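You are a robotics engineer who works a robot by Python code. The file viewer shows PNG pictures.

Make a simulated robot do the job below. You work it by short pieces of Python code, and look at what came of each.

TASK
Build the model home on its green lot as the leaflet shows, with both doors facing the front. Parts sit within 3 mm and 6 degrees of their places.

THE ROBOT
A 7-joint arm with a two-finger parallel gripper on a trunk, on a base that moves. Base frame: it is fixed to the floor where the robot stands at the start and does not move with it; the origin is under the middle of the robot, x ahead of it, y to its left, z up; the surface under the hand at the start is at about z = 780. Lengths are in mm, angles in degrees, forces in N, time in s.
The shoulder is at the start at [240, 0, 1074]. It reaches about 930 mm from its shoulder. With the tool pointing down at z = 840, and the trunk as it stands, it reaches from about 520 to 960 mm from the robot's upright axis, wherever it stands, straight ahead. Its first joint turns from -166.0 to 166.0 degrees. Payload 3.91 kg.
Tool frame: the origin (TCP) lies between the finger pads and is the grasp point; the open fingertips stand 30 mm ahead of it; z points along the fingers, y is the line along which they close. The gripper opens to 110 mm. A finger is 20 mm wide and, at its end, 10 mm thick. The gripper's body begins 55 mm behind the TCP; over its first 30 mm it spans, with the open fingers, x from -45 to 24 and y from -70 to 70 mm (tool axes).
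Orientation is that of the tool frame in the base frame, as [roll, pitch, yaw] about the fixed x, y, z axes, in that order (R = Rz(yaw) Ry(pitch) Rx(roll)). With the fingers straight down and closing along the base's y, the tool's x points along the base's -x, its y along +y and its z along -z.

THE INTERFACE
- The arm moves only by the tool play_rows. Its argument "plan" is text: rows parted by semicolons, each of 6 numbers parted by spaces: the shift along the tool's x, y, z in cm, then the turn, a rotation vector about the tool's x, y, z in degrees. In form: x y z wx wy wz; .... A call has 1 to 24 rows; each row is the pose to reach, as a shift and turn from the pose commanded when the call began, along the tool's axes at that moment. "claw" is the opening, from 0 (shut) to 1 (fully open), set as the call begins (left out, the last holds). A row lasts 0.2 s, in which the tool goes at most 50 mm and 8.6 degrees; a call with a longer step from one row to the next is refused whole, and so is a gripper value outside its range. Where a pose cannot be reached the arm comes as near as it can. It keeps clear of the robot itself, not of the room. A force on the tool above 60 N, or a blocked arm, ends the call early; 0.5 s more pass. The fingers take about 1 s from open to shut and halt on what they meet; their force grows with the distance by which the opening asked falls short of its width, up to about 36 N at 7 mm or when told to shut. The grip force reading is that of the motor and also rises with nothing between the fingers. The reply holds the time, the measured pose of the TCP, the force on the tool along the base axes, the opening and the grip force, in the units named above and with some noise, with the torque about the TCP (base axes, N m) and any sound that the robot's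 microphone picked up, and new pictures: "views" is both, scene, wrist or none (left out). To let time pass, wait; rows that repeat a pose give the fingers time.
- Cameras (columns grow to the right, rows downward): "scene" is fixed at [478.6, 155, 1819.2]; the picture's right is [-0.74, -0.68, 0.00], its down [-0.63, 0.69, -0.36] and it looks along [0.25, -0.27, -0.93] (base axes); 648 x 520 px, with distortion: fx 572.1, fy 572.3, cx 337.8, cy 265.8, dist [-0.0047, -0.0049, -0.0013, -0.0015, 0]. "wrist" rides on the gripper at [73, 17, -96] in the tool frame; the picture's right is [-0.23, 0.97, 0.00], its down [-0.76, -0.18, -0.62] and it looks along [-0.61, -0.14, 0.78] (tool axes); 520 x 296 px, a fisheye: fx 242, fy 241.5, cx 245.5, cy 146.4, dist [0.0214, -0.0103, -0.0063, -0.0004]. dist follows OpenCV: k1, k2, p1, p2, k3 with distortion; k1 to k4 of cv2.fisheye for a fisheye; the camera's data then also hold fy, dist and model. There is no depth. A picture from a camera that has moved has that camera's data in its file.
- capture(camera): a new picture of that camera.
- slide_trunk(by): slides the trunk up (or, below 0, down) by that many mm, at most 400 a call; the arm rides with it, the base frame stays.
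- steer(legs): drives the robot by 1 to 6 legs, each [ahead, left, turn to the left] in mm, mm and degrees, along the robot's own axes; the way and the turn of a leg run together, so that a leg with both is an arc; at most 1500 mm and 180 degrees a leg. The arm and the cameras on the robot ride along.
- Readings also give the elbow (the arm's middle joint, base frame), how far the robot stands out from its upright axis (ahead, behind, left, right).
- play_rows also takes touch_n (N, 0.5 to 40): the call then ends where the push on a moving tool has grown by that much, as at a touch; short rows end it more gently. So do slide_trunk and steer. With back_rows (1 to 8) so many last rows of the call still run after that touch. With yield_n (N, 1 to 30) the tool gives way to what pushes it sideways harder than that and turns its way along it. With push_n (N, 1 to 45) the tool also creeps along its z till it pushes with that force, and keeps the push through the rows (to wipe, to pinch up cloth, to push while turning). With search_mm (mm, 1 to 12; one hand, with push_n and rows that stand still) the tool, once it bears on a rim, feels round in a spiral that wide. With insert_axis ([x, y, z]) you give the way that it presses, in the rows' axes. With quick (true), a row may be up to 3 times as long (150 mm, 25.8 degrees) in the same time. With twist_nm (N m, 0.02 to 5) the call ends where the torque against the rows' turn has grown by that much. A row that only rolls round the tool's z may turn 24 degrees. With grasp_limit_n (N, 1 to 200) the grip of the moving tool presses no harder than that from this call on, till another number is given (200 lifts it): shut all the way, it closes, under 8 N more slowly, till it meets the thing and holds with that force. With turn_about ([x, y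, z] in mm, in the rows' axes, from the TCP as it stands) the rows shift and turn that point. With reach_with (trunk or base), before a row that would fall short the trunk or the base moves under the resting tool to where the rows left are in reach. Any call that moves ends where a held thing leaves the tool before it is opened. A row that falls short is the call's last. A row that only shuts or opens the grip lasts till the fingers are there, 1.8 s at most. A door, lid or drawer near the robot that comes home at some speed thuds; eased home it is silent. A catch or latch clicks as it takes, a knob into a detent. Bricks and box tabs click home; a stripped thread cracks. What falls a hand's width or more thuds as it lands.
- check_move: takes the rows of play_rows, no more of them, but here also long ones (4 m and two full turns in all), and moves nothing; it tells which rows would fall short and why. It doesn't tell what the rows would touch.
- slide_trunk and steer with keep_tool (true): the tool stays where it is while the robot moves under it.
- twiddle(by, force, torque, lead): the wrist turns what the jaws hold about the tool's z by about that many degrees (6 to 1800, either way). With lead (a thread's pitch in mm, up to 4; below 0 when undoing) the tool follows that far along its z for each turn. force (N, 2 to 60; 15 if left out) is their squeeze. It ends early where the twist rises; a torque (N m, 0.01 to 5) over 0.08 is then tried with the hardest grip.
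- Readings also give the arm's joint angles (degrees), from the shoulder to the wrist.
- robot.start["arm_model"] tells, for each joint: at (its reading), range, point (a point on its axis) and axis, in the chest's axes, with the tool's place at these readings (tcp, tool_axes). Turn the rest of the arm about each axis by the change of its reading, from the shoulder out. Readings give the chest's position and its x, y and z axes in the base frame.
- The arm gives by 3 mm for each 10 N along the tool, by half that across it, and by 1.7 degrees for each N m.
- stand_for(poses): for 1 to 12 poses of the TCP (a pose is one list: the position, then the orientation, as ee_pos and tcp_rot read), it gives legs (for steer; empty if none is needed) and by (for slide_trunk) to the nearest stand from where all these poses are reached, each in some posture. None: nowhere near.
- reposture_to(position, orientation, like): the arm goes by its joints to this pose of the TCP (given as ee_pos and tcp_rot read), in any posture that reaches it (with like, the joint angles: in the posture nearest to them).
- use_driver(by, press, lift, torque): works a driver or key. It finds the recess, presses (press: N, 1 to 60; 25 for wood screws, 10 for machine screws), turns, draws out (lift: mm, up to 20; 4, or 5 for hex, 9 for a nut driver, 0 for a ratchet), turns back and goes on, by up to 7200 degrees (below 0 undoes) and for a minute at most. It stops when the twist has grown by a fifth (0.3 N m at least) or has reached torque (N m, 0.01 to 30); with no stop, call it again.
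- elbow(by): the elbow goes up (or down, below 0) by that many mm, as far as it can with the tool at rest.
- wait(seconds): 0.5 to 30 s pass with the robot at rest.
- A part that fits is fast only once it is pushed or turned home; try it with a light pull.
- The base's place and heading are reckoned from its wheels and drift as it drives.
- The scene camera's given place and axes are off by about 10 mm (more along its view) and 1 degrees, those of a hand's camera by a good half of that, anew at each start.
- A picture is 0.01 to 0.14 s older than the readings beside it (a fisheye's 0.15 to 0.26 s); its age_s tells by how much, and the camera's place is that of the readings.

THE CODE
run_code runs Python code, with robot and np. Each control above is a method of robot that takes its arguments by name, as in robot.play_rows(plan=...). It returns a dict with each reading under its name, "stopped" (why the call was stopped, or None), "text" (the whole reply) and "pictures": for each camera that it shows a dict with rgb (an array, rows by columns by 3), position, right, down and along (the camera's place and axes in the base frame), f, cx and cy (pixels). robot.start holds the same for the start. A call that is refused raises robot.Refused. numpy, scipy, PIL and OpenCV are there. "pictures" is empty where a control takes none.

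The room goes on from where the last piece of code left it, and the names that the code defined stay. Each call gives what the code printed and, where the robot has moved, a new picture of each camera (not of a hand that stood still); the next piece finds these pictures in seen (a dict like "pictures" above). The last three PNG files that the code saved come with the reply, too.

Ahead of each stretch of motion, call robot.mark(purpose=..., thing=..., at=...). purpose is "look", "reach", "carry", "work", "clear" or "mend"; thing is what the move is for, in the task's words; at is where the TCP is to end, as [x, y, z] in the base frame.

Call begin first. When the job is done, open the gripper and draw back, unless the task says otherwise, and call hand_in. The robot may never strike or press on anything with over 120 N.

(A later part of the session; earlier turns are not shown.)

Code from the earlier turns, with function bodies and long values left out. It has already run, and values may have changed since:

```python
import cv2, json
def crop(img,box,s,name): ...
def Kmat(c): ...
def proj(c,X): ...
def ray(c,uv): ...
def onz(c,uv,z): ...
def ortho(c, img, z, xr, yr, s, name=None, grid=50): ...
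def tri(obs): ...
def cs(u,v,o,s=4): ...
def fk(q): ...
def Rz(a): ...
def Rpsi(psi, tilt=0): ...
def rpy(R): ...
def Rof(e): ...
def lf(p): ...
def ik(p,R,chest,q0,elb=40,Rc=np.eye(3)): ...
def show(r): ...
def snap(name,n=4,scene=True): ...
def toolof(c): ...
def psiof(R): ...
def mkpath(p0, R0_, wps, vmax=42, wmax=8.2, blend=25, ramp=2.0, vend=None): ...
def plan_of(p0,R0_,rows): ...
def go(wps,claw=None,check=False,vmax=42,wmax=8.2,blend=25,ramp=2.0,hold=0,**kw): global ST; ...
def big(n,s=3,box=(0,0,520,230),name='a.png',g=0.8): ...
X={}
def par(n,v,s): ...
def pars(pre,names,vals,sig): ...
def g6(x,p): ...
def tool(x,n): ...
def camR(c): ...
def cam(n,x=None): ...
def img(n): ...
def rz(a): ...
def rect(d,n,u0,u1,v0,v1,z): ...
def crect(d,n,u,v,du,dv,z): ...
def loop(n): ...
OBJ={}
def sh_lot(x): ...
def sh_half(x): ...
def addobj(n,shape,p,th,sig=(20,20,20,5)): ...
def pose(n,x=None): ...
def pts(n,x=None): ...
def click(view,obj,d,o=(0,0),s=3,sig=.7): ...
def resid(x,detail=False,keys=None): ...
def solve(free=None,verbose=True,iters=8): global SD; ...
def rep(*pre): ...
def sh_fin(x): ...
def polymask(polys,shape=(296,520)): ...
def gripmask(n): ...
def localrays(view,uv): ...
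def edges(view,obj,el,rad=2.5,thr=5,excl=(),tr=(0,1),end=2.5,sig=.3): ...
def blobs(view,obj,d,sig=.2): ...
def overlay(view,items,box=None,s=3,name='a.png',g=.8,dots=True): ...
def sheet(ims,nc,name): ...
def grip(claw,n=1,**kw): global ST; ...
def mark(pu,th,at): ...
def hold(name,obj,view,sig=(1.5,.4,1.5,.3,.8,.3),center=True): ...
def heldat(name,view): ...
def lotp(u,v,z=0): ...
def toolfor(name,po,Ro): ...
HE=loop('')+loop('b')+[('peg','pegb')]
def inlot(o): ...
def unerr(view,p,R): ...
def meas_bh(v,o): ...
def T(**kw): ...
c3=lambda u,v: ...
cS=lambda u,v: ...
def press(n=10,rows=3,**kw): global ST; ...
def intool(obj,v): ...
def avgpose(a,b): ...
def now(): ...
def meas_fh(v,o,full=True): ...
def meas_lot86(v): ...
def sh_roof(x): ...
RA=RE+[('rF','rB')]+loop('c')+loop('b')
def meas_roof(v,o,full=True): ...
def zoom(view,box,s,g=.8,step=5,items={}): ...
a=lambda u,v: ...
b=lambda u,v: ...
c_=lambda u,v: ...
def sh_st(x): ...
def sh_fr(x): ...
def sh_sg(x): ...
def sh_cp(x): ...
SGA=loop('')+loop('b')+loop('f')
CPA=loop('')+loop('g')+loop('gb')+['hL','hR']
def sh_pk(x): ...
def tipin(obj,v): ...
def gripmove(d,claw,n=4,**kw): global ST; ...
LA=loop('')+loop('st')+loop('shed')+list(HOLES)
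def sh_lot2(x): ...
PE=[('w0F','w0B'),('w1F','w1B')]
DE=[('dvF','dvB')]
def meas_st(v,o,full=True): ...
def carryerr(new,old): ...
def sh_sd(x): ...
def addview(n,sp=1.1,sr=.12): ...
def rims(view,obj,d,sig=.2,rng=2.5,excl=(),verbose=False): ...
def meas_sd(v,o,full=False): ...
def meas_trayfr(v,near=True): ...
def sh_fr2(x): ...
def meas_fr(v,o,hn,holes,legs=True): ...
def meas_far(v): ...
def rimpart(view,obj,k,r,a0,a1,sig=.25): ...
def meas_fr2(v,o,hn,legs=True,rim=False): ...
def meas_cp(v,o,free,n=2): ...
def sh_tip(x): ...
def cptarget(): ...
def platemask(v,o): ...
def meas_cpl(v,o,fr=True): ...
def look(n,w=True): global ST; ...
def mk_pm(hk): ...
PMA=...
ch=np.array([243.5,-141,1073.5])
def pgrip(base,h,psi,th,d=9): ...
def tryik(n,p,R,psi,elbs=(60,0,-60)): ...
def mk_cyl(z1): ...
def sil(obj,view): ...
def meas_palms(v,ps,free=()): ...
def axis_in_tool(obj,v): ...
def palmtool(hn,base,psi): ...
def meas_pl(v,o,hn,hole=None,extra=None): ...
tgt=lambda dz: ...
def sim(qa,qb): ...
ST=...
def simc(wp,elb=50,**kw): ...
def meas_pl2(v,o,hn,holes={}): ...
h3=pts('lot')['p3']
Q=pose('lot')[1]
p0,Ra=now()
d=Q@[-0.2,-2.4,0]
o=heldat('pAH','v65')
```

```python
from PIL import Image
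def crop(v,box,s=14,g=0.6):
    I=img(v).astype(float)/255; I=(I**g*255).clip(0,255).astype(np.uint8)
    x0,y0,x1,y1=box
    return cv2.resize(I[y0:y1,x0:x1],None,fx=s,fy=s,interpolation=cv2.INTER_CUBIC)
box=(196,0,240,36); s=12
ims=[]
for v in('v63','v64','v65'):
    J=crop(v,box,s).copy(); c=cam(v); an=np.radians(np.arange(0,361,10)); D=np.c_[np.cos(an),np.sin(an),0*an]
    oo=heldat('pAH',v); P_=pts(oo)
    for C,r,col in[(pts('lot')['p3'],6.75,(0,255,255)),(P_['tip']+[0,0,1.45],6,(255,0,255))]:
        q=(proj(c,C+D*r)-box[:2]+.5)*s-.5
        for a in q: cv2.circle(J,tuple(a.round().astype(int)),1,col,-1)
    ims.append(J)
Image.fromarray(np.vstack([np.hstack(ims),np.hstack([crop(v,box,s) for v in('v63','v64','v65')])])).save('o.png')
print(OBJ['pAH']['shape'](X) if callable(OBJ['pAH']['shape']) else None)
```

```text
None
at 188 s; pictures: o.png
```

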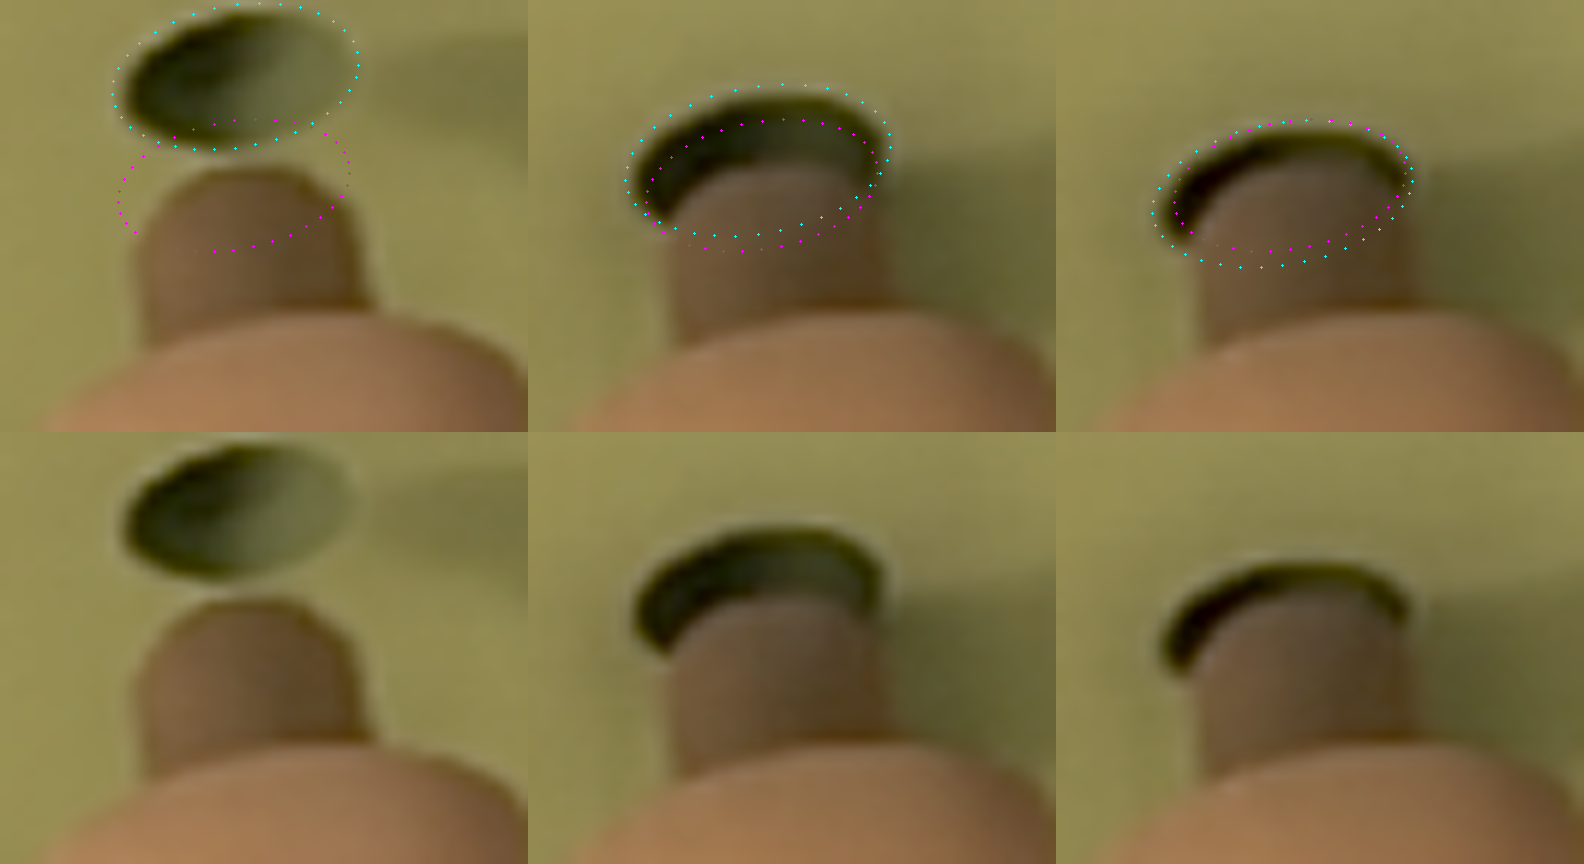

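```python
ks=[k for k in OBJ if k.startswith(('pBH@','pSH@','pAH@')) and k.count('@')==1 and len(k)==7]; print(ks)
q,Q=pose('lot')
ims=[]
for k in ks:
    v=k[4:]; print(k,Q.T@(pts(k)['tip']-q))
    if k[1]!='S':
        J=crop(v,(190,0,250,62),6,.7).copy(); cv2.putText(J,v,(5,20),0,.7,(255,255,255),2); ims.append(J)
while len(ims)%4: ims.append(ims[0]*0)
Image.fromarray(np.vstack([np.hstack(ims[i:i+4]) for i in range(0,len(ims),4)])).save('o.png')
```

```text
['pBH@v54', 'pBH@v55', 'pBH@v56', 'pSH@v59', 'pSH@v60', 'pAH@v63', 'pAH@v64', 'pAH@v65']
pBH@v54 [-37.58 148.39   7.05]
pBH@v55 [-40.36 146.72   2.91]
pBH@v56 [-40.84 147.48 -15.09]
pSH@v59 [-105.88  148.79    7.62]
pSH@v60 [-104.01  147.52  -14.83]
pAH@v63 [-89.82  76.9    9.44]
pAH@v64 [-89.48  84.33  -1.48]
pAH@v65 [-90.53  81.4   -1.45]
at 188 s; pictures: o.png
```

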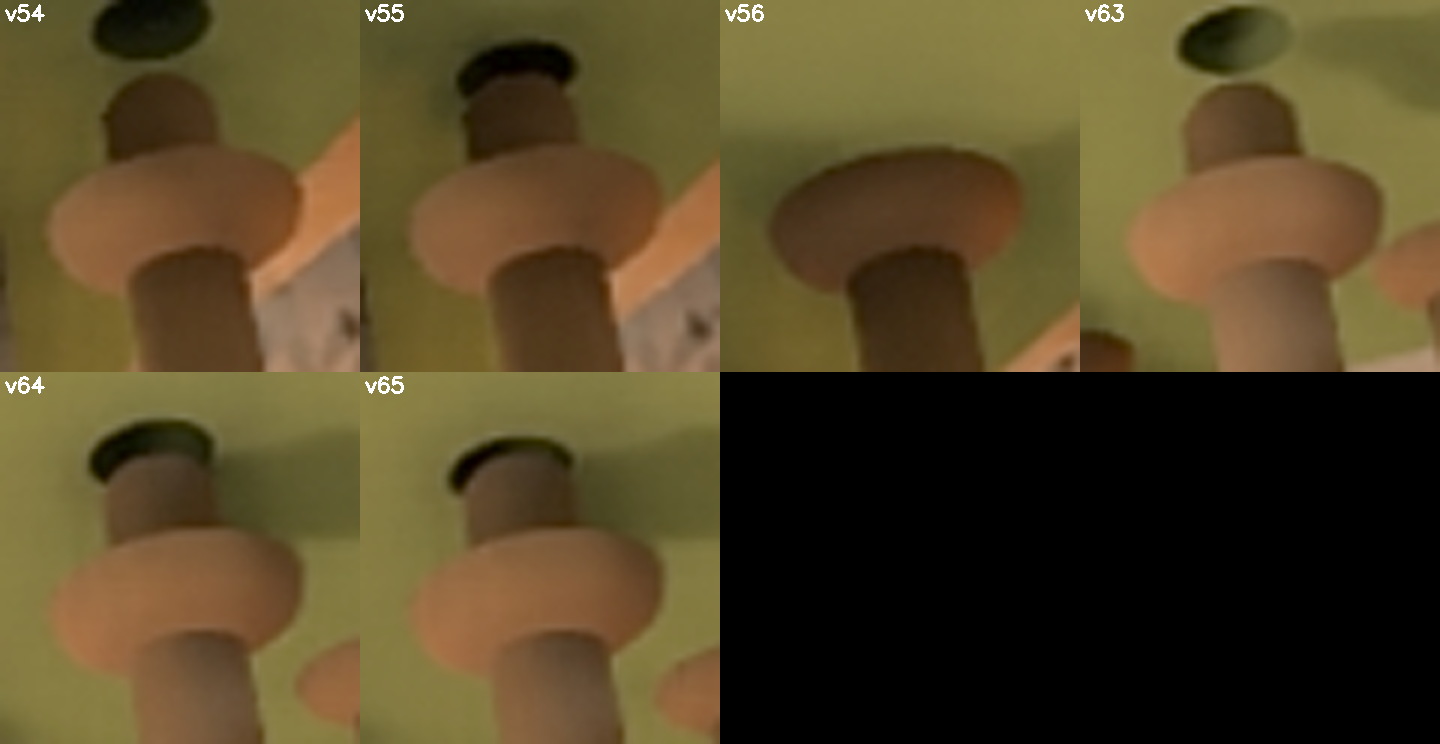

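```python
X['pAH.x']-=1.4
p0,Ra=now(); d=Q@[0.7,-0.9,0]
go([(p0+d+[0,0,0.3],Ra),(p0+d+[0,0,-16],Ra)],vmax=2.6,blend=0.4,ramp=3,touch_n=9)
look('v66'); carryerr('v66','v65'); o=heldat('pAH','v66'); tip=meas_pl2('v66',o,'pAH',{})
overlay('v66',{o:PMA,'lot':LA,'roofP':RA,'pBP':PMA,'pSP':PMA},(140,0,320,120),6,'o.png',1)
```

```text
t 189.9 pos [628.4, 168.5, 866.1] rot [179.7, 49.9, -95.2] F [-1.2, 0.8, 2.8] T [0.17, 0.04, 0.06] w 11.0 ff 16.3 
 q [-92.8, 104.8, 111.4, 138.6, 133.0, 99.6, 45.5] chest [242.2, -141.2, 1074.7] base [103.3, -141.3, 0.2] stopped None
  joints allow a turn about the tool's z of [30.0, -230.0]
 rows 10 now [629.04 167.41 865.85] psi 84.97 err [-0.18 -0.15  0.48] [0.06 0.03 0.11]
  meanF [-0.55, 0.85, 2.67] [0.15, -0.02, 0.01]
rms 0.19
v66. x=-0.62(0.21) y=-5.40(0.52) z=-0.22(0.14) a=0.11(0.07) b=-0.05(0.08) c=-0.30(0.15)
pAH. x=40.58(0.86) y=0.18(0.13) z=53.70(0.80) a=0.08(0.42) b=-0.47(1.03) c=-0.09(0.38)
tip [-89.63  77.76 -16.06] top [-89.58  76.03 116.06] holes [(-39.9, 148.2), (-104.1, 148.1), (-90.0, 82.0)]
at 190 s; pictures: scene, wrist, o.png
```

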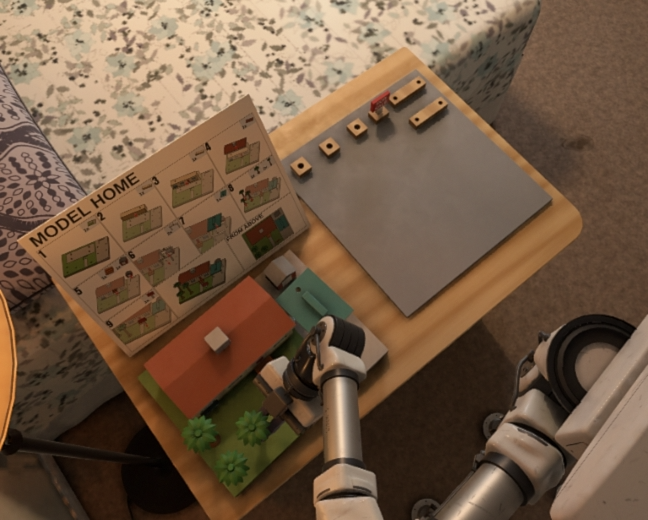

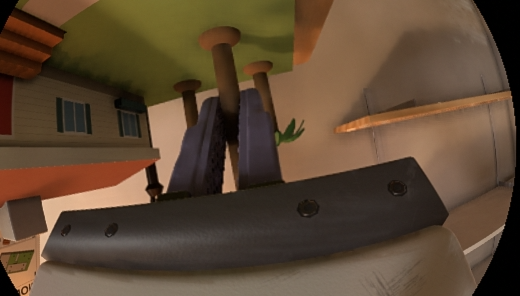

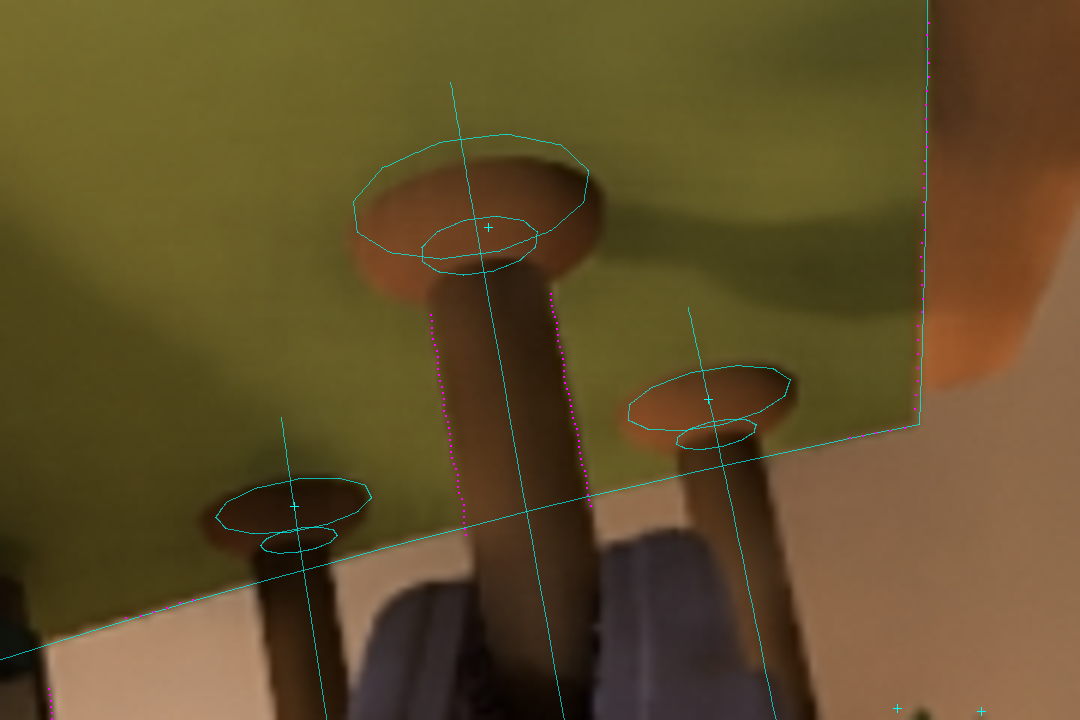

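```python
def shift(a,b,box):
    x0,y0,x1,y1=box; A=cv2.cvtColor(img(a),cv2.COLOR_RGB2GRAY).astype(np.float32); B=cv2.cvtColor(img(b),cv2.COLOR_RGB2GRAY).astype(np.float32)
    W=np.array([[1,0,x0],[0,1,y0]],np.float32)
    cc,W=cv2.findTransformECC(A[y0:y1,x0:x1],B,W,cv2.MOTION_TRANSLATION,(3,100,1e-6),None,3); return round(cc,3),(W[:,2]-[x0,y0]).round(2)
for a in('S:v63','S:v64','S:v65','S:v66'):
    print(a,shift('S:v61',a,(210,445,260,505)),shift('S:v61',a,(130,320,240,400)),shift('S:v61',a,(60,200,200,300)))
overlay('v66',{o:PMA,'lot':LA,'roofP':RA,'pBP':PMA,'pSP':PMA,'fhP':HE},(0,0,360,240),3,'o.png',.8)
```

```text
S:v63 (0.983, array([-0.02, -0.1 ])) (0.998, array([ 0.01, -0.04])) (0.999, array([0.  , 0.01]))
S:v64 (0.897, array([-0.34,  0.16])) (0.998, array([-0.02, -0.05])) (0.999, array([-0.  ,  0.01]))
S:v65 (0.938, array([-0.23,  0.08])) (0.998, array([-0.02, -0.05])) (0.999, array([-0.  ,  0.01]))
S:v66 (0.922, array([-0.25, -0.02])) (0.998, array([-0.03, -0.05])) (0.999, array([0.  , 0.01]))
at 190 s; pictures: o.png
```

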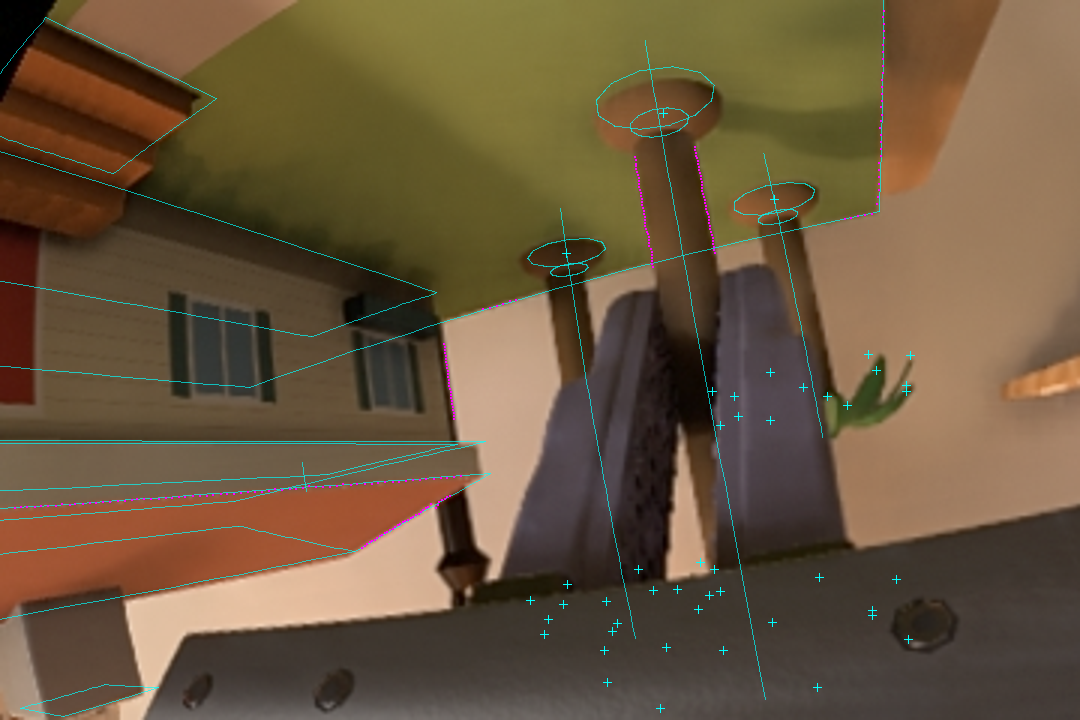

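```python
sg=pts('lot')['sign']; print(sg, pose('sign')); print({k:(pose('sign')[1].T@(v-pose('sign')[0])).round(1) for k,v in pts('sign').items()}); rep('sign.','sign_')
def sgrip(top,psi,th,d=13):
    R=Rpsi(psi,th); return np.array(top)+[0,0,-d]-R@[0,0,25],R
q0=np.array(ST['joint angles'])
for th in(0,10,20,30):
    for nm,top,psi in(('pick',pose('sign')[0],82.9),('hov',sg+[0,0,80],86.7),('place',sg+[0,0,51],86.7)):
        p,R=sgrip(top,psi,th); q,e=ik(p,R,ch,q0,50); print(th,nm,p.round(0),q.round(0),round(e,1))
print(robot.start['arm_model'])
```

```text
[607.48  60.59 801.1 ] (array([ 927.02, -445.59,  851.35]), array([[ 0.99,  0.12,  0.  ],
       [-0.12,  0.99,  0.  ],
       [ 0.  ,  0.  ,  1.  ]]))
{'FR': array([ -3.9, -22.9,   0. ]), 'FL': array([-3.9, 22.9,  0. ]), 'BL': array([ 3.9, 22.9,  0. ]), 'BR': array([  3.9, -22.9,   0. ]), 'bFR': array([ -3.9, -22.9, -29.1]), 'bFL': array([ -3.9,  22.9, -29.1]), 'bBL': array([  3.9,  22.9, -29.1]), 'bBR': array([  3.9, -22.9, -29.1]), 'pFR': array([ -3. ,  -5. , -29.1]), 'pFL': array([ -3. ,   5. , -29.1]), 'pBL': array([  3. ,   5. , -29.1]), 'pBR': array([  3. ,  -5. , -29.1]), 'fFR': array([ -3.,  -5., -62.]), 'fFL': array([ -3.,   5., -62.]), 'fBL': array([  3.,   5., -62.]), 'fBR': array([  3.,  -5., -62.])}
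sign. x=927.02(0.00) y=-445.59(0.00) z=851.35(0.00) t=-7.12(0.00)
sign_ 
0 pick [ 927. -446.  863.] [ -1. 100. 108.  60.  72.  79.  41.] 0.0
0 hov [607.  61. 893.] [-106.   98.   89.  136.   84.   85.   63.] 0.0
0 place [607.  61. 864.] [-105.   98.   94.  137.   87.   81.   63.] 0.0
10 pick [ 926. -450.  863.] [  6. 100. 112.  54.  75.  86.  40.] 0.0
10 hov [607.  56. 893.] [-102.   98.   89.  141.   92.   91.   55.] 0.0
10 place [607.  56. 864.] [-102.   98.   95.  141.   96.   86.   54.] 0.0
20 pick [ 926. -454.  862.] [ 14. 101. 122.  46.  73.  91.  42.] 0.0
20 hov [607.  52. 892.] [-98.  98.  90. 144. 100.  97.  47.] 0.0
20 place [607.  52. 863.] [-97.  99.  97. 144. 105.  93.  45.] 0.0
30 pick [ 925. -458.  860.] [ 29. 103. 154.  35.  50.  90.  49.] 0.0
30 hov [607.  48. 890.] [-92.  98.  94. 147. 107. 104.  39.] 0.0
30 place [607.  48. 861.] [-90.  99. 101. 147. 112. 101.  37.] 0.0
{'at': [-89.43, 95.17, 66.93, 114.31, 75.16, 108.58, 151.63], 'range': [[-164.0, 164.0], [-66.0, 124.0], [-147.0, 147.0], [2.0, 147.0], [-164.0, 164.0], [-115.0, 115.0], [-172.0, 172.0]], 'point': [[100.0, 0.0, 100.0], [100.0, 0.0, 0.0], [101.1, 107.6, 9.7], [136.0, 357.0, 46.2], [245.8, 336.4, 91.5], [449.9, 226.1, 169.4], [449.9, 226.1, 99.4]], 'axis': [[0.0, 0.0, -1.0], [1.0, -0.0099, 0.0], [0.0099, 0.9959, 0.0901], [0.3927, 0.079, -0.9163], [0.834, -0.4505, 0.3186], [0.4753, 0.8798, 0.0], [0.0, 0.0, -1.0]], 'slides': [False, False, False, False, False, False, False], 'tcp': [449.9, 226.1, -35.6], 'tool_axes': [[-1.0, 0.0002, 0.0], [0.0002, 1.0, 0.0], [0.0, 0.0, -1.0]]}
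at 190 s; pictures: none, as the robot has not moved
```

```python
OBJ['pAP']=dict(OBJ['pBP']); print(OBJ['pBP'].keys(), [k for k in X if k.startswith('pBP')])
p0,Ra=now()
tg,Rg=sgrip(pose('sign')[0],82.9,10,12); hv=tg-Rg@[0,0,38]
wp=[(p0-Ra@[0,0,62]+[0,0,-3],Ra),([680,0,955],Rpsi(85,38)),([860,-350,955],Rpsi(83,14)),(hv-Rg@[0,0,35],Rg),(hv,Rg)]
simc(wp,blend=25,vmax=40,ramp=3); go(wp,blend=25,vmax=40,ramp=3,check=True)
```

```text
dict_keys(['shape']) ['pBP.x', 'pBP.y', 'pBP.z', 'pBP.t']
[629. 162. 870.] cam [596.  40. 880.] [-95. 100. 108. 139. 135. 105.  49.] 0.0
[627. 147. 881.] cam [595.  25. 891.] [-94. 100. 106. 141. 133. 108.  48.] 0.0
[628. 122. 900.] cam [595.  -0. 910.] [-91.  99. 102. 143. 129. 112.  46.] 0.0
[639.  90. 915.] cam [606. -31. 932.] [-87.  99.  97. 143. 121. 115.  43.] 0.0
[653.  58. 930.] cam [621. -62. 953.] [-82.  98.  92. 142. 113. 118.  40.] 0.0
[668.  26. 944.] cam [636. -93. 974.] [-76.  98.  88. 139. 107. 119.  37.] 0.0
[684.  -7. 954.] cam [ 651. -124.  991.] [-71.  97.  85. 137. 101. 120.  34.] 0.0
[701. -41. 955.] cam [ 668. -156.  997.] [-64.  97.  84. 133.  98. 120.  31.] 0.0
[718. -74. 955.] cam [ 685. -188. 1002.] [-58.  97.  84. 129.  95. 119.  28.] 0.0
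[ 736. -108.  955.] cam [ 703. -219. 1006.] [-53.  97.  84. 125.  93. 118.  26.] 0.0
[ 753. -142.  955.] cam [ 720. -251. 1011.] [-47.  97.  84. 121.  92. 117.  25.] 0.0
[ 771. -176.  955.] cam [ 737. -282. 1015.] [-42.  97.  84. 116.  91. 116.  24.] 0.0
[ 788. -210.  955.] cam [ 755. -314. 1020.] [-37.  97.  85. 111.  90. 114.  24.] 0.0
[ 805. -244.  955.] cam [ 772. -345. 1024.] [-32.  97.  85. 105.  90. 112.  24.] 0.0
[ 823. -278.  955.] cam [ 789. -376. 1028.] [-27.  98.  85.  99.  90. 111.  25.] 0.0
[ 840. -312.  955.] cam [ 807. -406. 1032.] [-22.  98.  86.  93.  90. 109.  27.] 0.0
[ 858. -345.  954.] cam [ 824. -437. 1035.] [-17.  98.  86.  86.  89. 107.  28.] 0.0
[ 876. -378.  950.] cam [ 843. -468. 1033.] [-11.  98.  88.  78.  89. 105.  31.] 0.0
[ 895. -411.  945.] cam [ 862. -499. 1030.] [ -5.  98.  90.  69.  89. 103.  34.] 0.0
[ 914. -444.  939.] cam [ 881. -530. 1026.] [  2.  98.  93.  58.  88. 100.  38.] 0.0
[ 925. -460.  925.] cam [ 892. -545. 1013.] [ 6. 99. 98. 52. 85. 97. 41.] 0.0
[ 926. -458.  908.] cam [ 893. -543.  996.] [  6.  99. 102.  52.  82.  94.  40.] 0.0
[ 926. -456.  901.] cam [ 893. -542.  989.] [  6.  99. 103.  53.  81.  93.  40.] 0.0
23 every row is in reach
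at 190 s; pictures: scene, wrist
```

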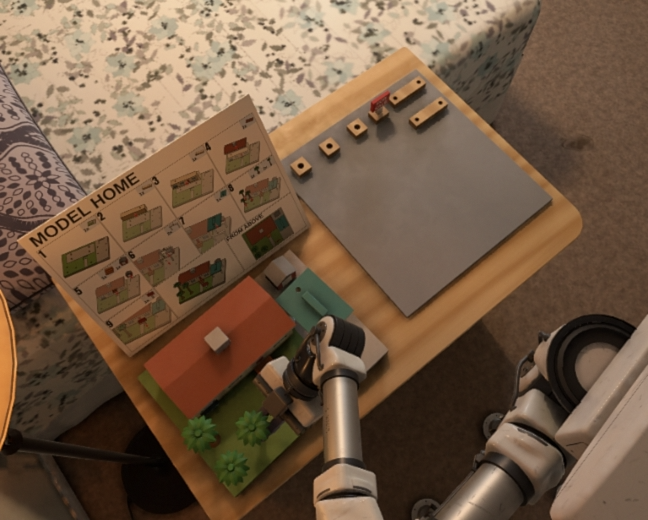

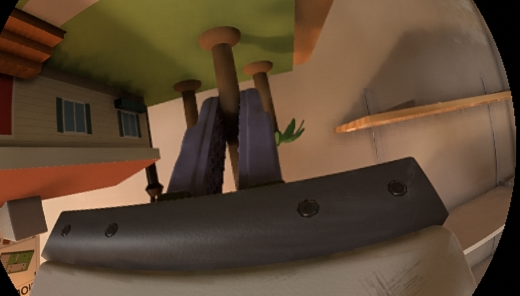

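```python
for k,val in zip('xyzt',list(h3)+[X['pA.t']+77 if 'pA.t' in X else 0]): X['pAP.'+k]=val
wp=[(p0-Ra@[0,0,62]+[0,0,-3],Ra),([680,0,935],Rpsi(81,29)),([860,-350,945],Rpsi(82,11)),(hv-Rg@[0,0,32],Rg),(hv,Rg)]
simc(wp,blend=25,vmax=40,ramp=3)
mark('clear','second tall palm',wp[0][0]); grip(30/110)
mark('reach','FOR SALE sign',tg)
go(wp,blend=25,vmax=40,ramp=3)
look('v67')
overlay('v67',{'sign':SGA},(100,0,400,200),4,'o.png',.8)
```

```text
[629. 162. 870.] cam [596.  40. 880.] [-94. 100. 108. 139. 135. 105.  49.] 0.0
[627. 147. 882.] cam [594.  24. 892.] [-94.  99. 106. 141. 133. 108.  48.] 0.0
[628. 120. 900.] cam [595.  -2. 910.] [-91.  99. 102. 143. 129. 113.  46.] 0.0
[641.  86. 912.] cam [606. -34. 935.] [-87.  99.  96. 143. 119. 113.  45.] 0.0
[657.  51. 921.] cam [620. -65. 957.] [-83.  98.  91. 141. 111. 112.  43.] 0.0
[673.  16. 931.] cam [634. -95. 979.] [-79.  98.  87. 139. 103. 111.  42.] 0.0
[690. -19. 936.] cam [ 651. -126.  992.] [-73.  97.  85. 136.  98. 110.  39.] 0.0
[708. -54. 937.] cam [ 669. -159.  996.] [-67.  97.  85. 133.  96. 111.  35.] 0.0
[726. -90. 938.] cam [ 688. -193. 1001.] [-60.  97.  85. 129.  94. 110.  32.] 0.0
[ 744. -125.  939.] cam [ 706. -226. 1005.] [-54.  97.  85. 125.  92. 110.  30.] 0.0
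[ 762. -160.  940.] cam [ 725. -259. 1009.] [-48.  98.  85. 120.  91. 109.  28.] 0.0
[ 780. -195.  941.] cam [ 744. -292. 1014.] [-42.  98.  86. 115.  90. 108.  27.] 0.0
[ 798. -230.  942.] cam [ 762. -325. 1018.] [-37.  98.  86. 109.  89. 107.  27.] 0.0
[ 817. -265.  943.] cam [ 781. -358. 1022.] [-31.  98.  86. 103.  89. 106.  27.] 0.0
[ 835. -301.  944.] cam [ 799. -390. 1026.] [-26.  98.  87.  97.  88. 104.  28.] 0.0
[ 853. -336.  944.] cam [ 818. -423. 1030.] [-20.  98.  87.  90.  88. 103.  29.] 0.0
[ 872. -370.  943.] cam [ 838. -456. 1029.] [-14.  98.  89.  81.  88. 102.  31.] 0.0
[ 892. -404.  939.] cam [ 858. -490. 1026.] [ -7.  98.  91.  72.  88. 101.  33.] 0.0
[ 911. -438.  935.] cam [ 878. -524. 1023.] [  0.  98.  93.  60.  87. 100.  37.] 0.0
[ 924. -459.  924.] cam [ 892. -544. 1012.] [ 6. 99. 98. 52. 85. 97. 40.] 0.0
[ 926. -458.  908.] cam [ 893. -543.  996.] [  6.  99. 102.  52.  82.  94.  40.] 0.0
[ 926. -456.  901.] cam [ 893. -542.  989.] [  6.  99. 103.  53.  81.  93.  40.] 0.0
t 191.2 pos [627.9, 166.5, 864.7] rot [179.6, 50.1, -95.4] F [-0.3, 0.4, -1.0] T [-0.02, 0.03, -0.02] w 30.0 ff 0.1 
 q [-92.7, 104.7, 111.6, 138.6, 133.2, 99.7, 45.4] chest [242.3, -141.2, 1074.6] base [103.3, -141.3, 0.2] stopped None
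  mean force [-0.32, 0.12, 1.68]
  joints allow a turn about the tool's z of [30.0, -230.0]
t 196.0 pos [925.2, -453.5, 902.6] rot [180.0, 9.5, -97.2] F [0.0, 0.5, 0.0] T [-0.01, 0.03, 0.0] w 30.0 ff 0.0 
 q [4.5, 95.9, 96.0, 53.5, 87.8, 96.1, 39.9] chest [243.7, -141.4, 1075.3] base [103.3, -141.3, 0.2] stopped None
  joints allow a turn about the tool's z of [130.0, -210.0]
 rows 22 now [ 925.83 -454.13  903.04] psi 82.81 err [0.16 2.32 1.65] [-0.47  0.01 -0.09]
  meanF [-0.15, 0.1, 0.1] [-0.02, 0.01, -0.03]
at 196 s; pictures: scene, wrist, o.png
```

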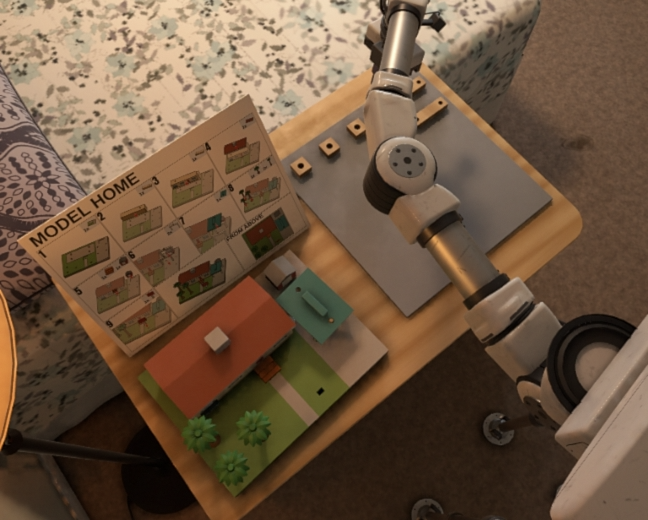

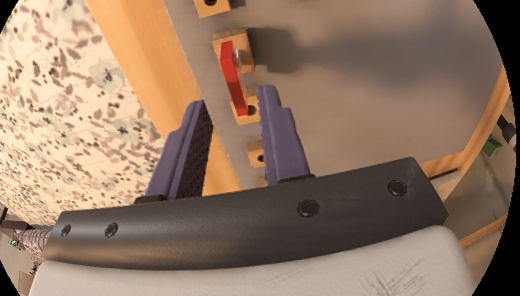

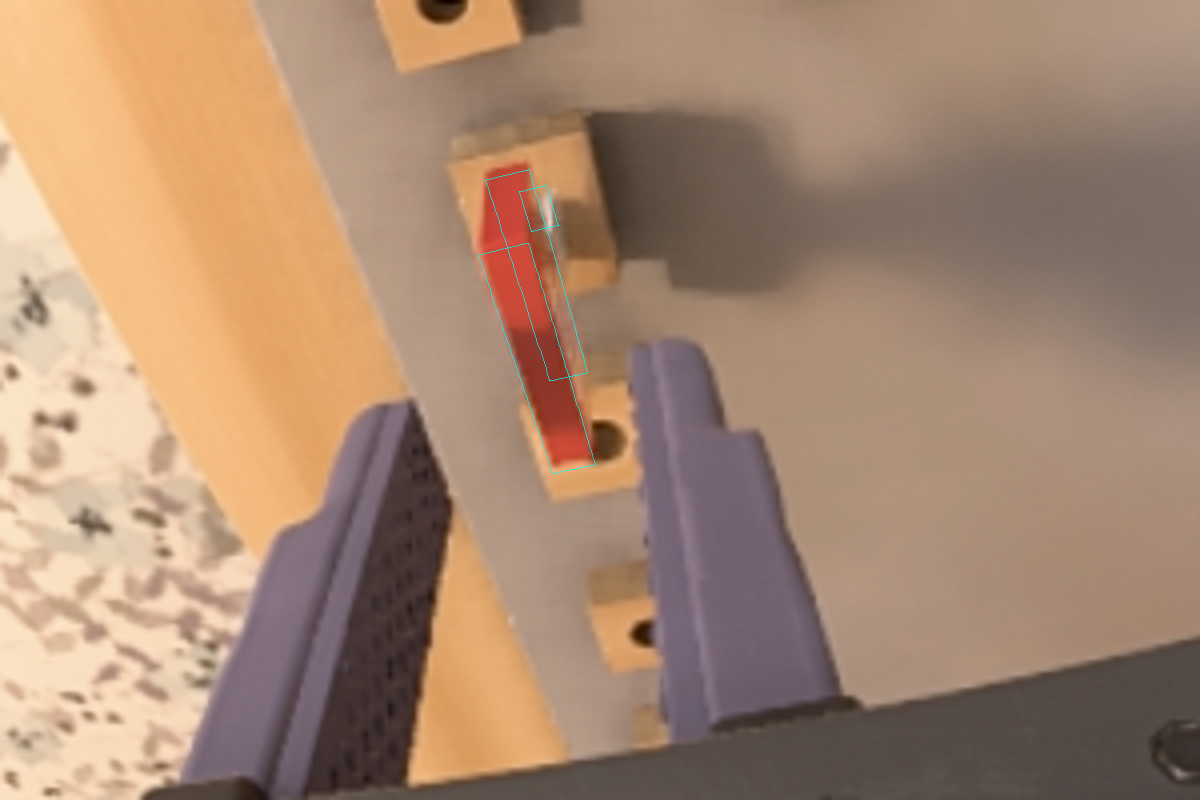

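```python
print(OBJ['sign']); print([k for k in X if k.startswith(('sg','sign','lot_sg'))])
SE=[('FR','BR'),('BR','BL'),('BL','FL'),('BR','bBR'),('bBR','bFR'),('FR','bFR'),('FR','FL')]
def meas_sg(v,free=(),obj='sign'):
    for it in range(3):
        r=[3.5,2.2,1.5][it]; edges(v,obj,SE[1:],rad=r,thr=4); solve([v+'.']+list(free),verbose=it==2,iters=3)
    rep(v+'.',*free)
meas_sg('v67'); intool('sign','v67')
overlay('v67',{'sign':SGA},(190,20,290,130),9,'o.png',.8)
```

```text
{'shape': 'sg'}
['sg_T', 'sg_L', 'sg_bh', 'sg_pT', 'sg_pL', 'sign.x', 'sign.y', 'sign.z', 'sign.t']
rms 0.25
v67. x=0.51(0.16) y=1.42(0.27) z=0.49(0.39) a=0.03(0.12) b=-0.04(0.12) c=0.25(0.18)
at 196 s; pictures: o.png
```

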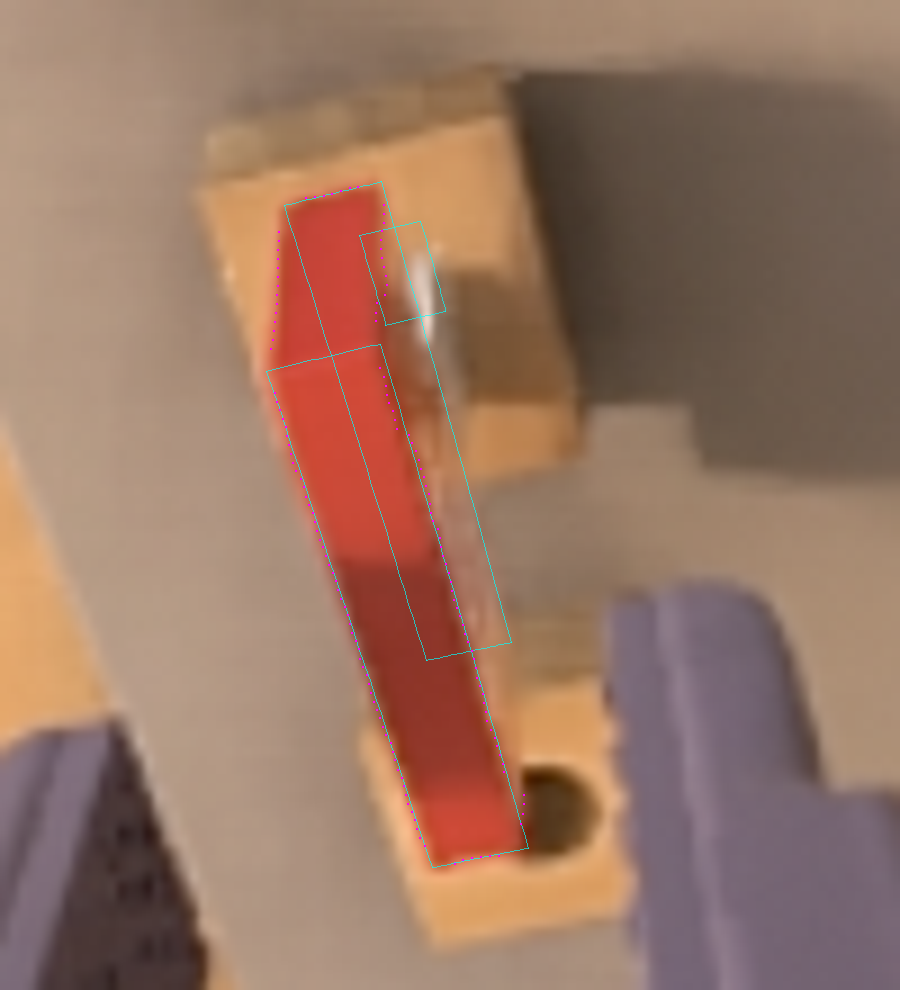

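```python
print(intool('sign','v67'))
go([unerr('v67',tg,Rg)],vmax=14)
look('v68'); carryerr('v68','v67'); meas_sg('v68'); print(intool('sign','v68'))
overlay('v68',{'sign':SGA},(170,20,310,170),6,'o.png',.8)
```

```text
(array([ 1.84,  0.55, 53.  ]), array([ -9.5 ,   0.13, -90.26]))
t 197.7 pos [925.9, -453.1, 863.1] rot [-180.0, 10.3, -97.1] F [0.5, 0.6, -1.0] T [-0.01, 0.02, 0.01] w 30.0 ff 0.1 
 q [4.7, 93.0, 97.8, 53.7, 89.4, 93.4, 39.3] chest [243.7, -141.4, 1075.3] base [103.3, -141.3, 0.2] stopped None
  joints allow a turn about the tool's z of [130.0, -210.0]
 rows 5 now [ 926.28 -452.67  863.25] psi 82.89 err [ 0.31 -1.35 -0.22] [ 0.33 -0.07  0.24]
  meanF [0.49, 0.41, 0.1] [0.03, 0.0, 0.02]
rms 0.29
v68. x=-0.23(0.10) y=0.72(0.19) z=-0.70(0.25) a=0.01(0.12) b=-0.03(0.11) c=0.20(0.17)
(array([-4.16, -0.22, 12.55]), array([-10.32,   0.  , -90.2 ]))
at 198 s; pictures: scene, wrist, o.png
```

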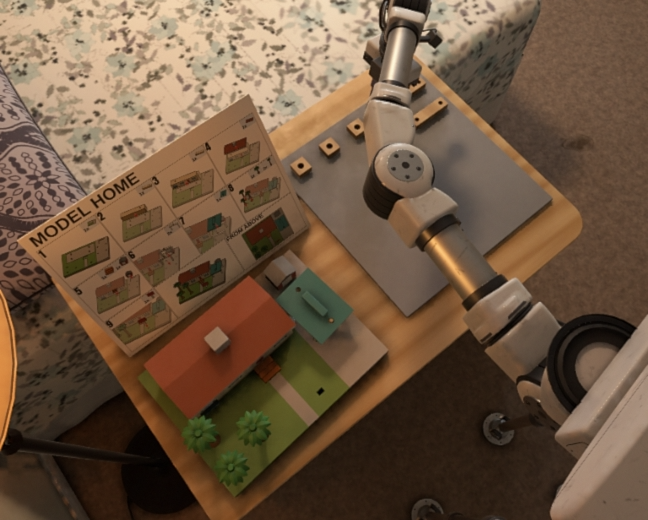

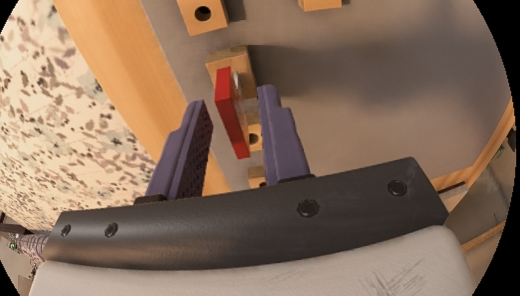

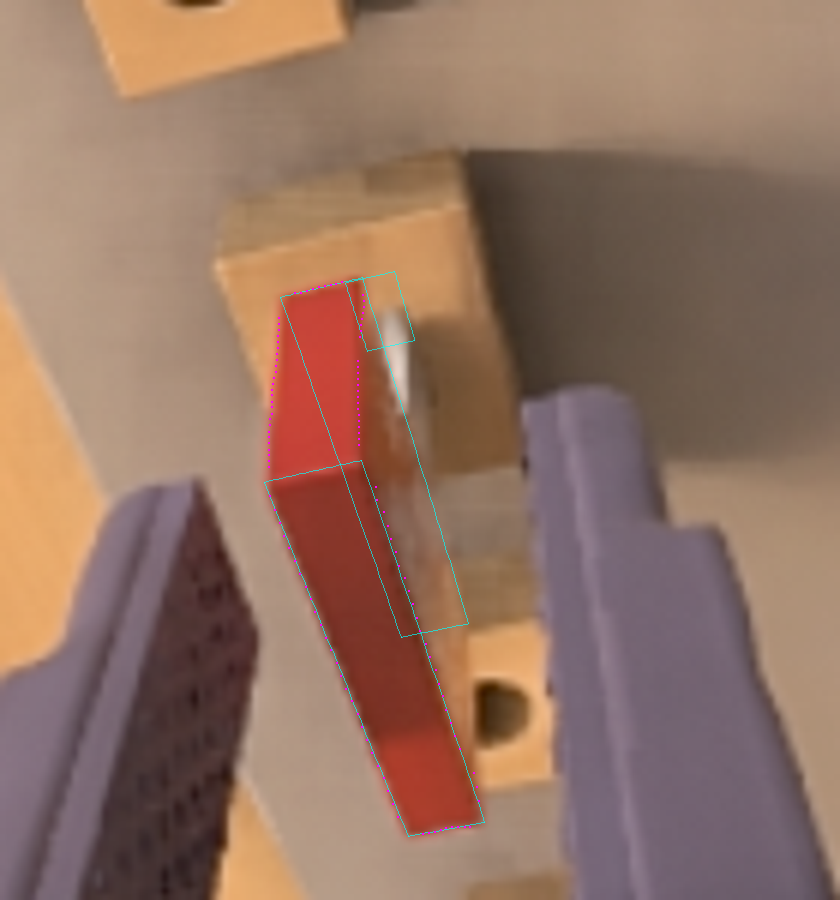

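```python
hold('sgH','sign','v68',sig=(.6,.3,.6,.4,1,.4))
grip(0,grasp_limit_n=18)
p0,Ra=now(); Q=pose('lot')[1]
print({k:v.round(0) for k,v in pts('cpP').items()})
wp=[(p0+[0,0,50],Ra),toolfor('sgH',[850,-310,945],rz(-6)),toolfor('sgH',[700,-75,958],rz(-4)),toolfor('sgH',sg+[14,-16,148],Q),toolfor('sgH',sg+[0,0,105],Q),toolfor('sgH',sg+[0,0,76],Q)]
simc(wp,blend=22,vmax=40,ramp=3); go(wp,blend=22,vmax=40,ramp=3,check=True)
```

```text
t 200.0 pos [925.9, -453.0, 863.5] rot [-180.0, 10.3, -97.1] F [0.3, 0.3, 0.2] T [0.0, 0.01, 0.01] w 7.1 ff 30.1 
 q [4.7, 93.0, 97.8, 53.7, 89.4, 93.4, 39.3] chest [243.6, -141.4, 1075.3] base [103.3, -141.3, 0.2] stopped None
  mean force [-0.12, 0.0, -0.04]
  joints allow a turn about the tool's z of [130.0, -210.0]
{'FR': array([770., -83., 854.]), 'FL': array([658., -76., 854.]), 'BL': array([663.,   7., 854.]), 'BR': array([775.,   0., 854.]), 'bFR': array([770., -83., 848.]), 'bFL': array([658., -76., 848.]), 'bBL': array([663.,   7., 848.]), 'bBR': array([775.,   0., 848.]), 'gFR': array([741., -46., 865.]), 'gFL': array([691., -42., 865.]), 'gBL': array([692., -30., 865.]), 'gBR': array([742., -34., 865.]), 'gbFR': array([741., -46., 854.]), 'gbFL': array([691., -42., 854.]), 'gbBL': array([692., -30., 854.]), 'gbBR': array([742., -34., 854.]), 'hL': array([677., -35., 854.]), 'hR': array([756., -41., 854.])}
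[ 926. -453.  870.] cam [ 893. -538.  958.] [  6. 100. 111.  53.  76.  88.  40.] 0.0
[ 926. -453.  890.] cam [ 893. -538.  978.] [  5. 100. 106.  53.  80.  91.  40.] 0.0
[ 921. -443.  915.] cam [ 888. -529. 1002.] [ 2. 99. 99. 57. 84. 96. 39.] 0.0
[ 903. -412.  927.] cam [ 871. -497. 1014.] [-5. 98. 94. 68. 87. 98. 35.] 0.0
[ 884. -378.  937.] cam [ 852. -464. 1025.] [-12.  98.  90.  77.  88. 101.  32.] 0.0
[ 866. -345.  948.] cam [ 834. -431. 1035.] [-18.  98.  87.  86.  88. 102.  29.] 0.0
[ 846. -312.  956.] cam [ 815. -398. 1044.] [-24.  97.  85.  93.  87. 104.  28.] 0.0
[ 825. -279.  959.] cam [ 795. -365. 1046.] [-31.  97.  83. 100.  86. 104.  26.] 0.0
[ 804. -245.  961.] cam [ 774. -332. 1048.] [-37.  97.  82. 107.  85. 105.  25.] 0.0
[ 783. -212.  962.] cam [ 753. -299. 1050.] [-43.  97.  81. 113.  84. 105.  25.] 0.0
[ 762. -179.  964.] cam [ 732. -266. 1052.] [-50.  97.  80. 118.  84. 105.  26.] 0.0
[ 740. -146.  966.] cam [ 711. -233. 1054.] [-56.  97.  78. 123.  83. 105.  28.] 0.0
[ 719. -112.  968.] cam [ 691. -199. 1055.] [-63.  97.  77. 127.  82. 105.  30.] 0.0
[698. -79. 969.] cam [ 670. -166. 1056.] [-70.  97.  76. 130.  82. 105.  33.] 0.0
[676. -46. 967.] cam [ 649. -133. 1054.] [-78.  97.  76. 134.  82. 104.  37.] 0.0
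[655. -13. 965.] cam [ 627. -101. 1052.] [-85.  97.  75. 136.  82. 103.  43.] 0.0
[633.  20. 962.] cam [ 606.  -68. 1050.] [-93.  97.  75. 138.  82. 102.  49.] 0.0
[616.  44. 945.] cam [ 589.  -44. 1032.] [-99.  97.  78. 139.  85.  99.  53.] 0.0
[608.  53. 913.] cam [ 581.  -34. 1001.] [-102.   97.   84.  141.   89.   94.   55.] 0.0
[607.  54. 895.] cam [580. -33. 983.] [-102.   98.   88.  141.   92.   91.   54.] 0.0
[607.  54. 889.] cam [580. -33. 976.] [-102.   98.   89.  141.   93.   90.   54.] 0.0
21 every row is in reach
at 200 s; pictures: scene, wrist
```

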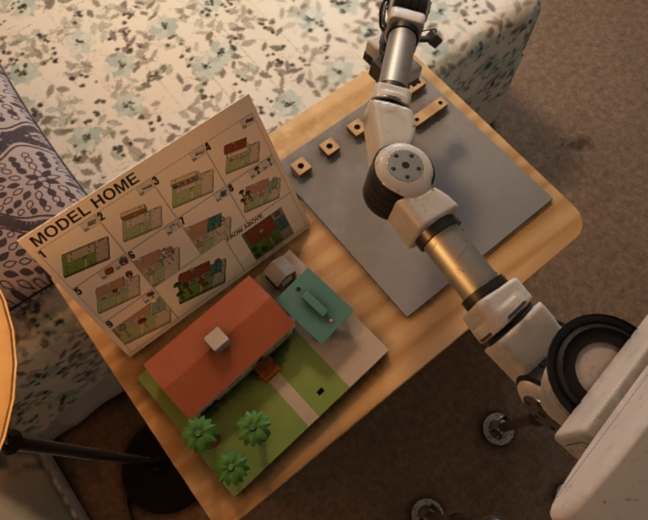

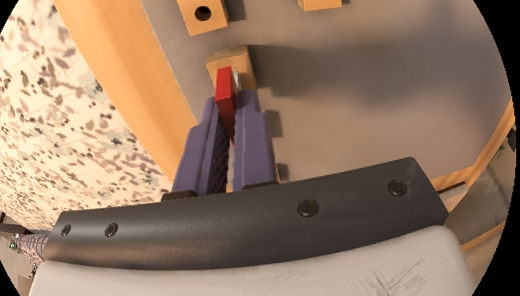

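```python
wp[-1]=toolfor('sgH',sg+[0,0,78],Q)
mark('carry','FOR SALE sign',toolfor('sgH',sg+[0,0,50.5],Q)[0])
go(wp,blend=22,vmax=40,ramp=3)
look('v69'); o=heldat('sgH','v69')
print(DE,PE)
overlay('v69',{o:SGA,'lot':LA,'roofP':RA,'cpP':CPA},(0,0,520,296),2.5,'o.png',.8)
```

```text
t 204.6 pos [605.7, 52.7, 890.9] rot [179.8, 10.5, -93.8] F [-0.2, -0.3, -0.2] T [0.0, 0.0, 0.01] w 7.1 ff 30.6 
 q [-101.6, 95.3, 88.1, 141.3, 93.6, 93.3, 54.2] chest [243.9, -140.6, 1073.7] base [103.3, -141.3, 0.2] stopped None
  joints allow a turn about the tool's z of [110.0, -230.0]
 rows 21 now [606.47  52.63 890.65] psi 86.29 err [-0.65 -1.63 -0.06] [ 0.14  0.16 -0.41]
  meanF [0.21, -0.37, -0.02] [0.02, 0.02, 0.02]
[('dvF', 'dvB')] [('w0F', 'w0B'), ('w1F', 'w1B')]
at 205 s; pictures: scene, wrist, o.png
```

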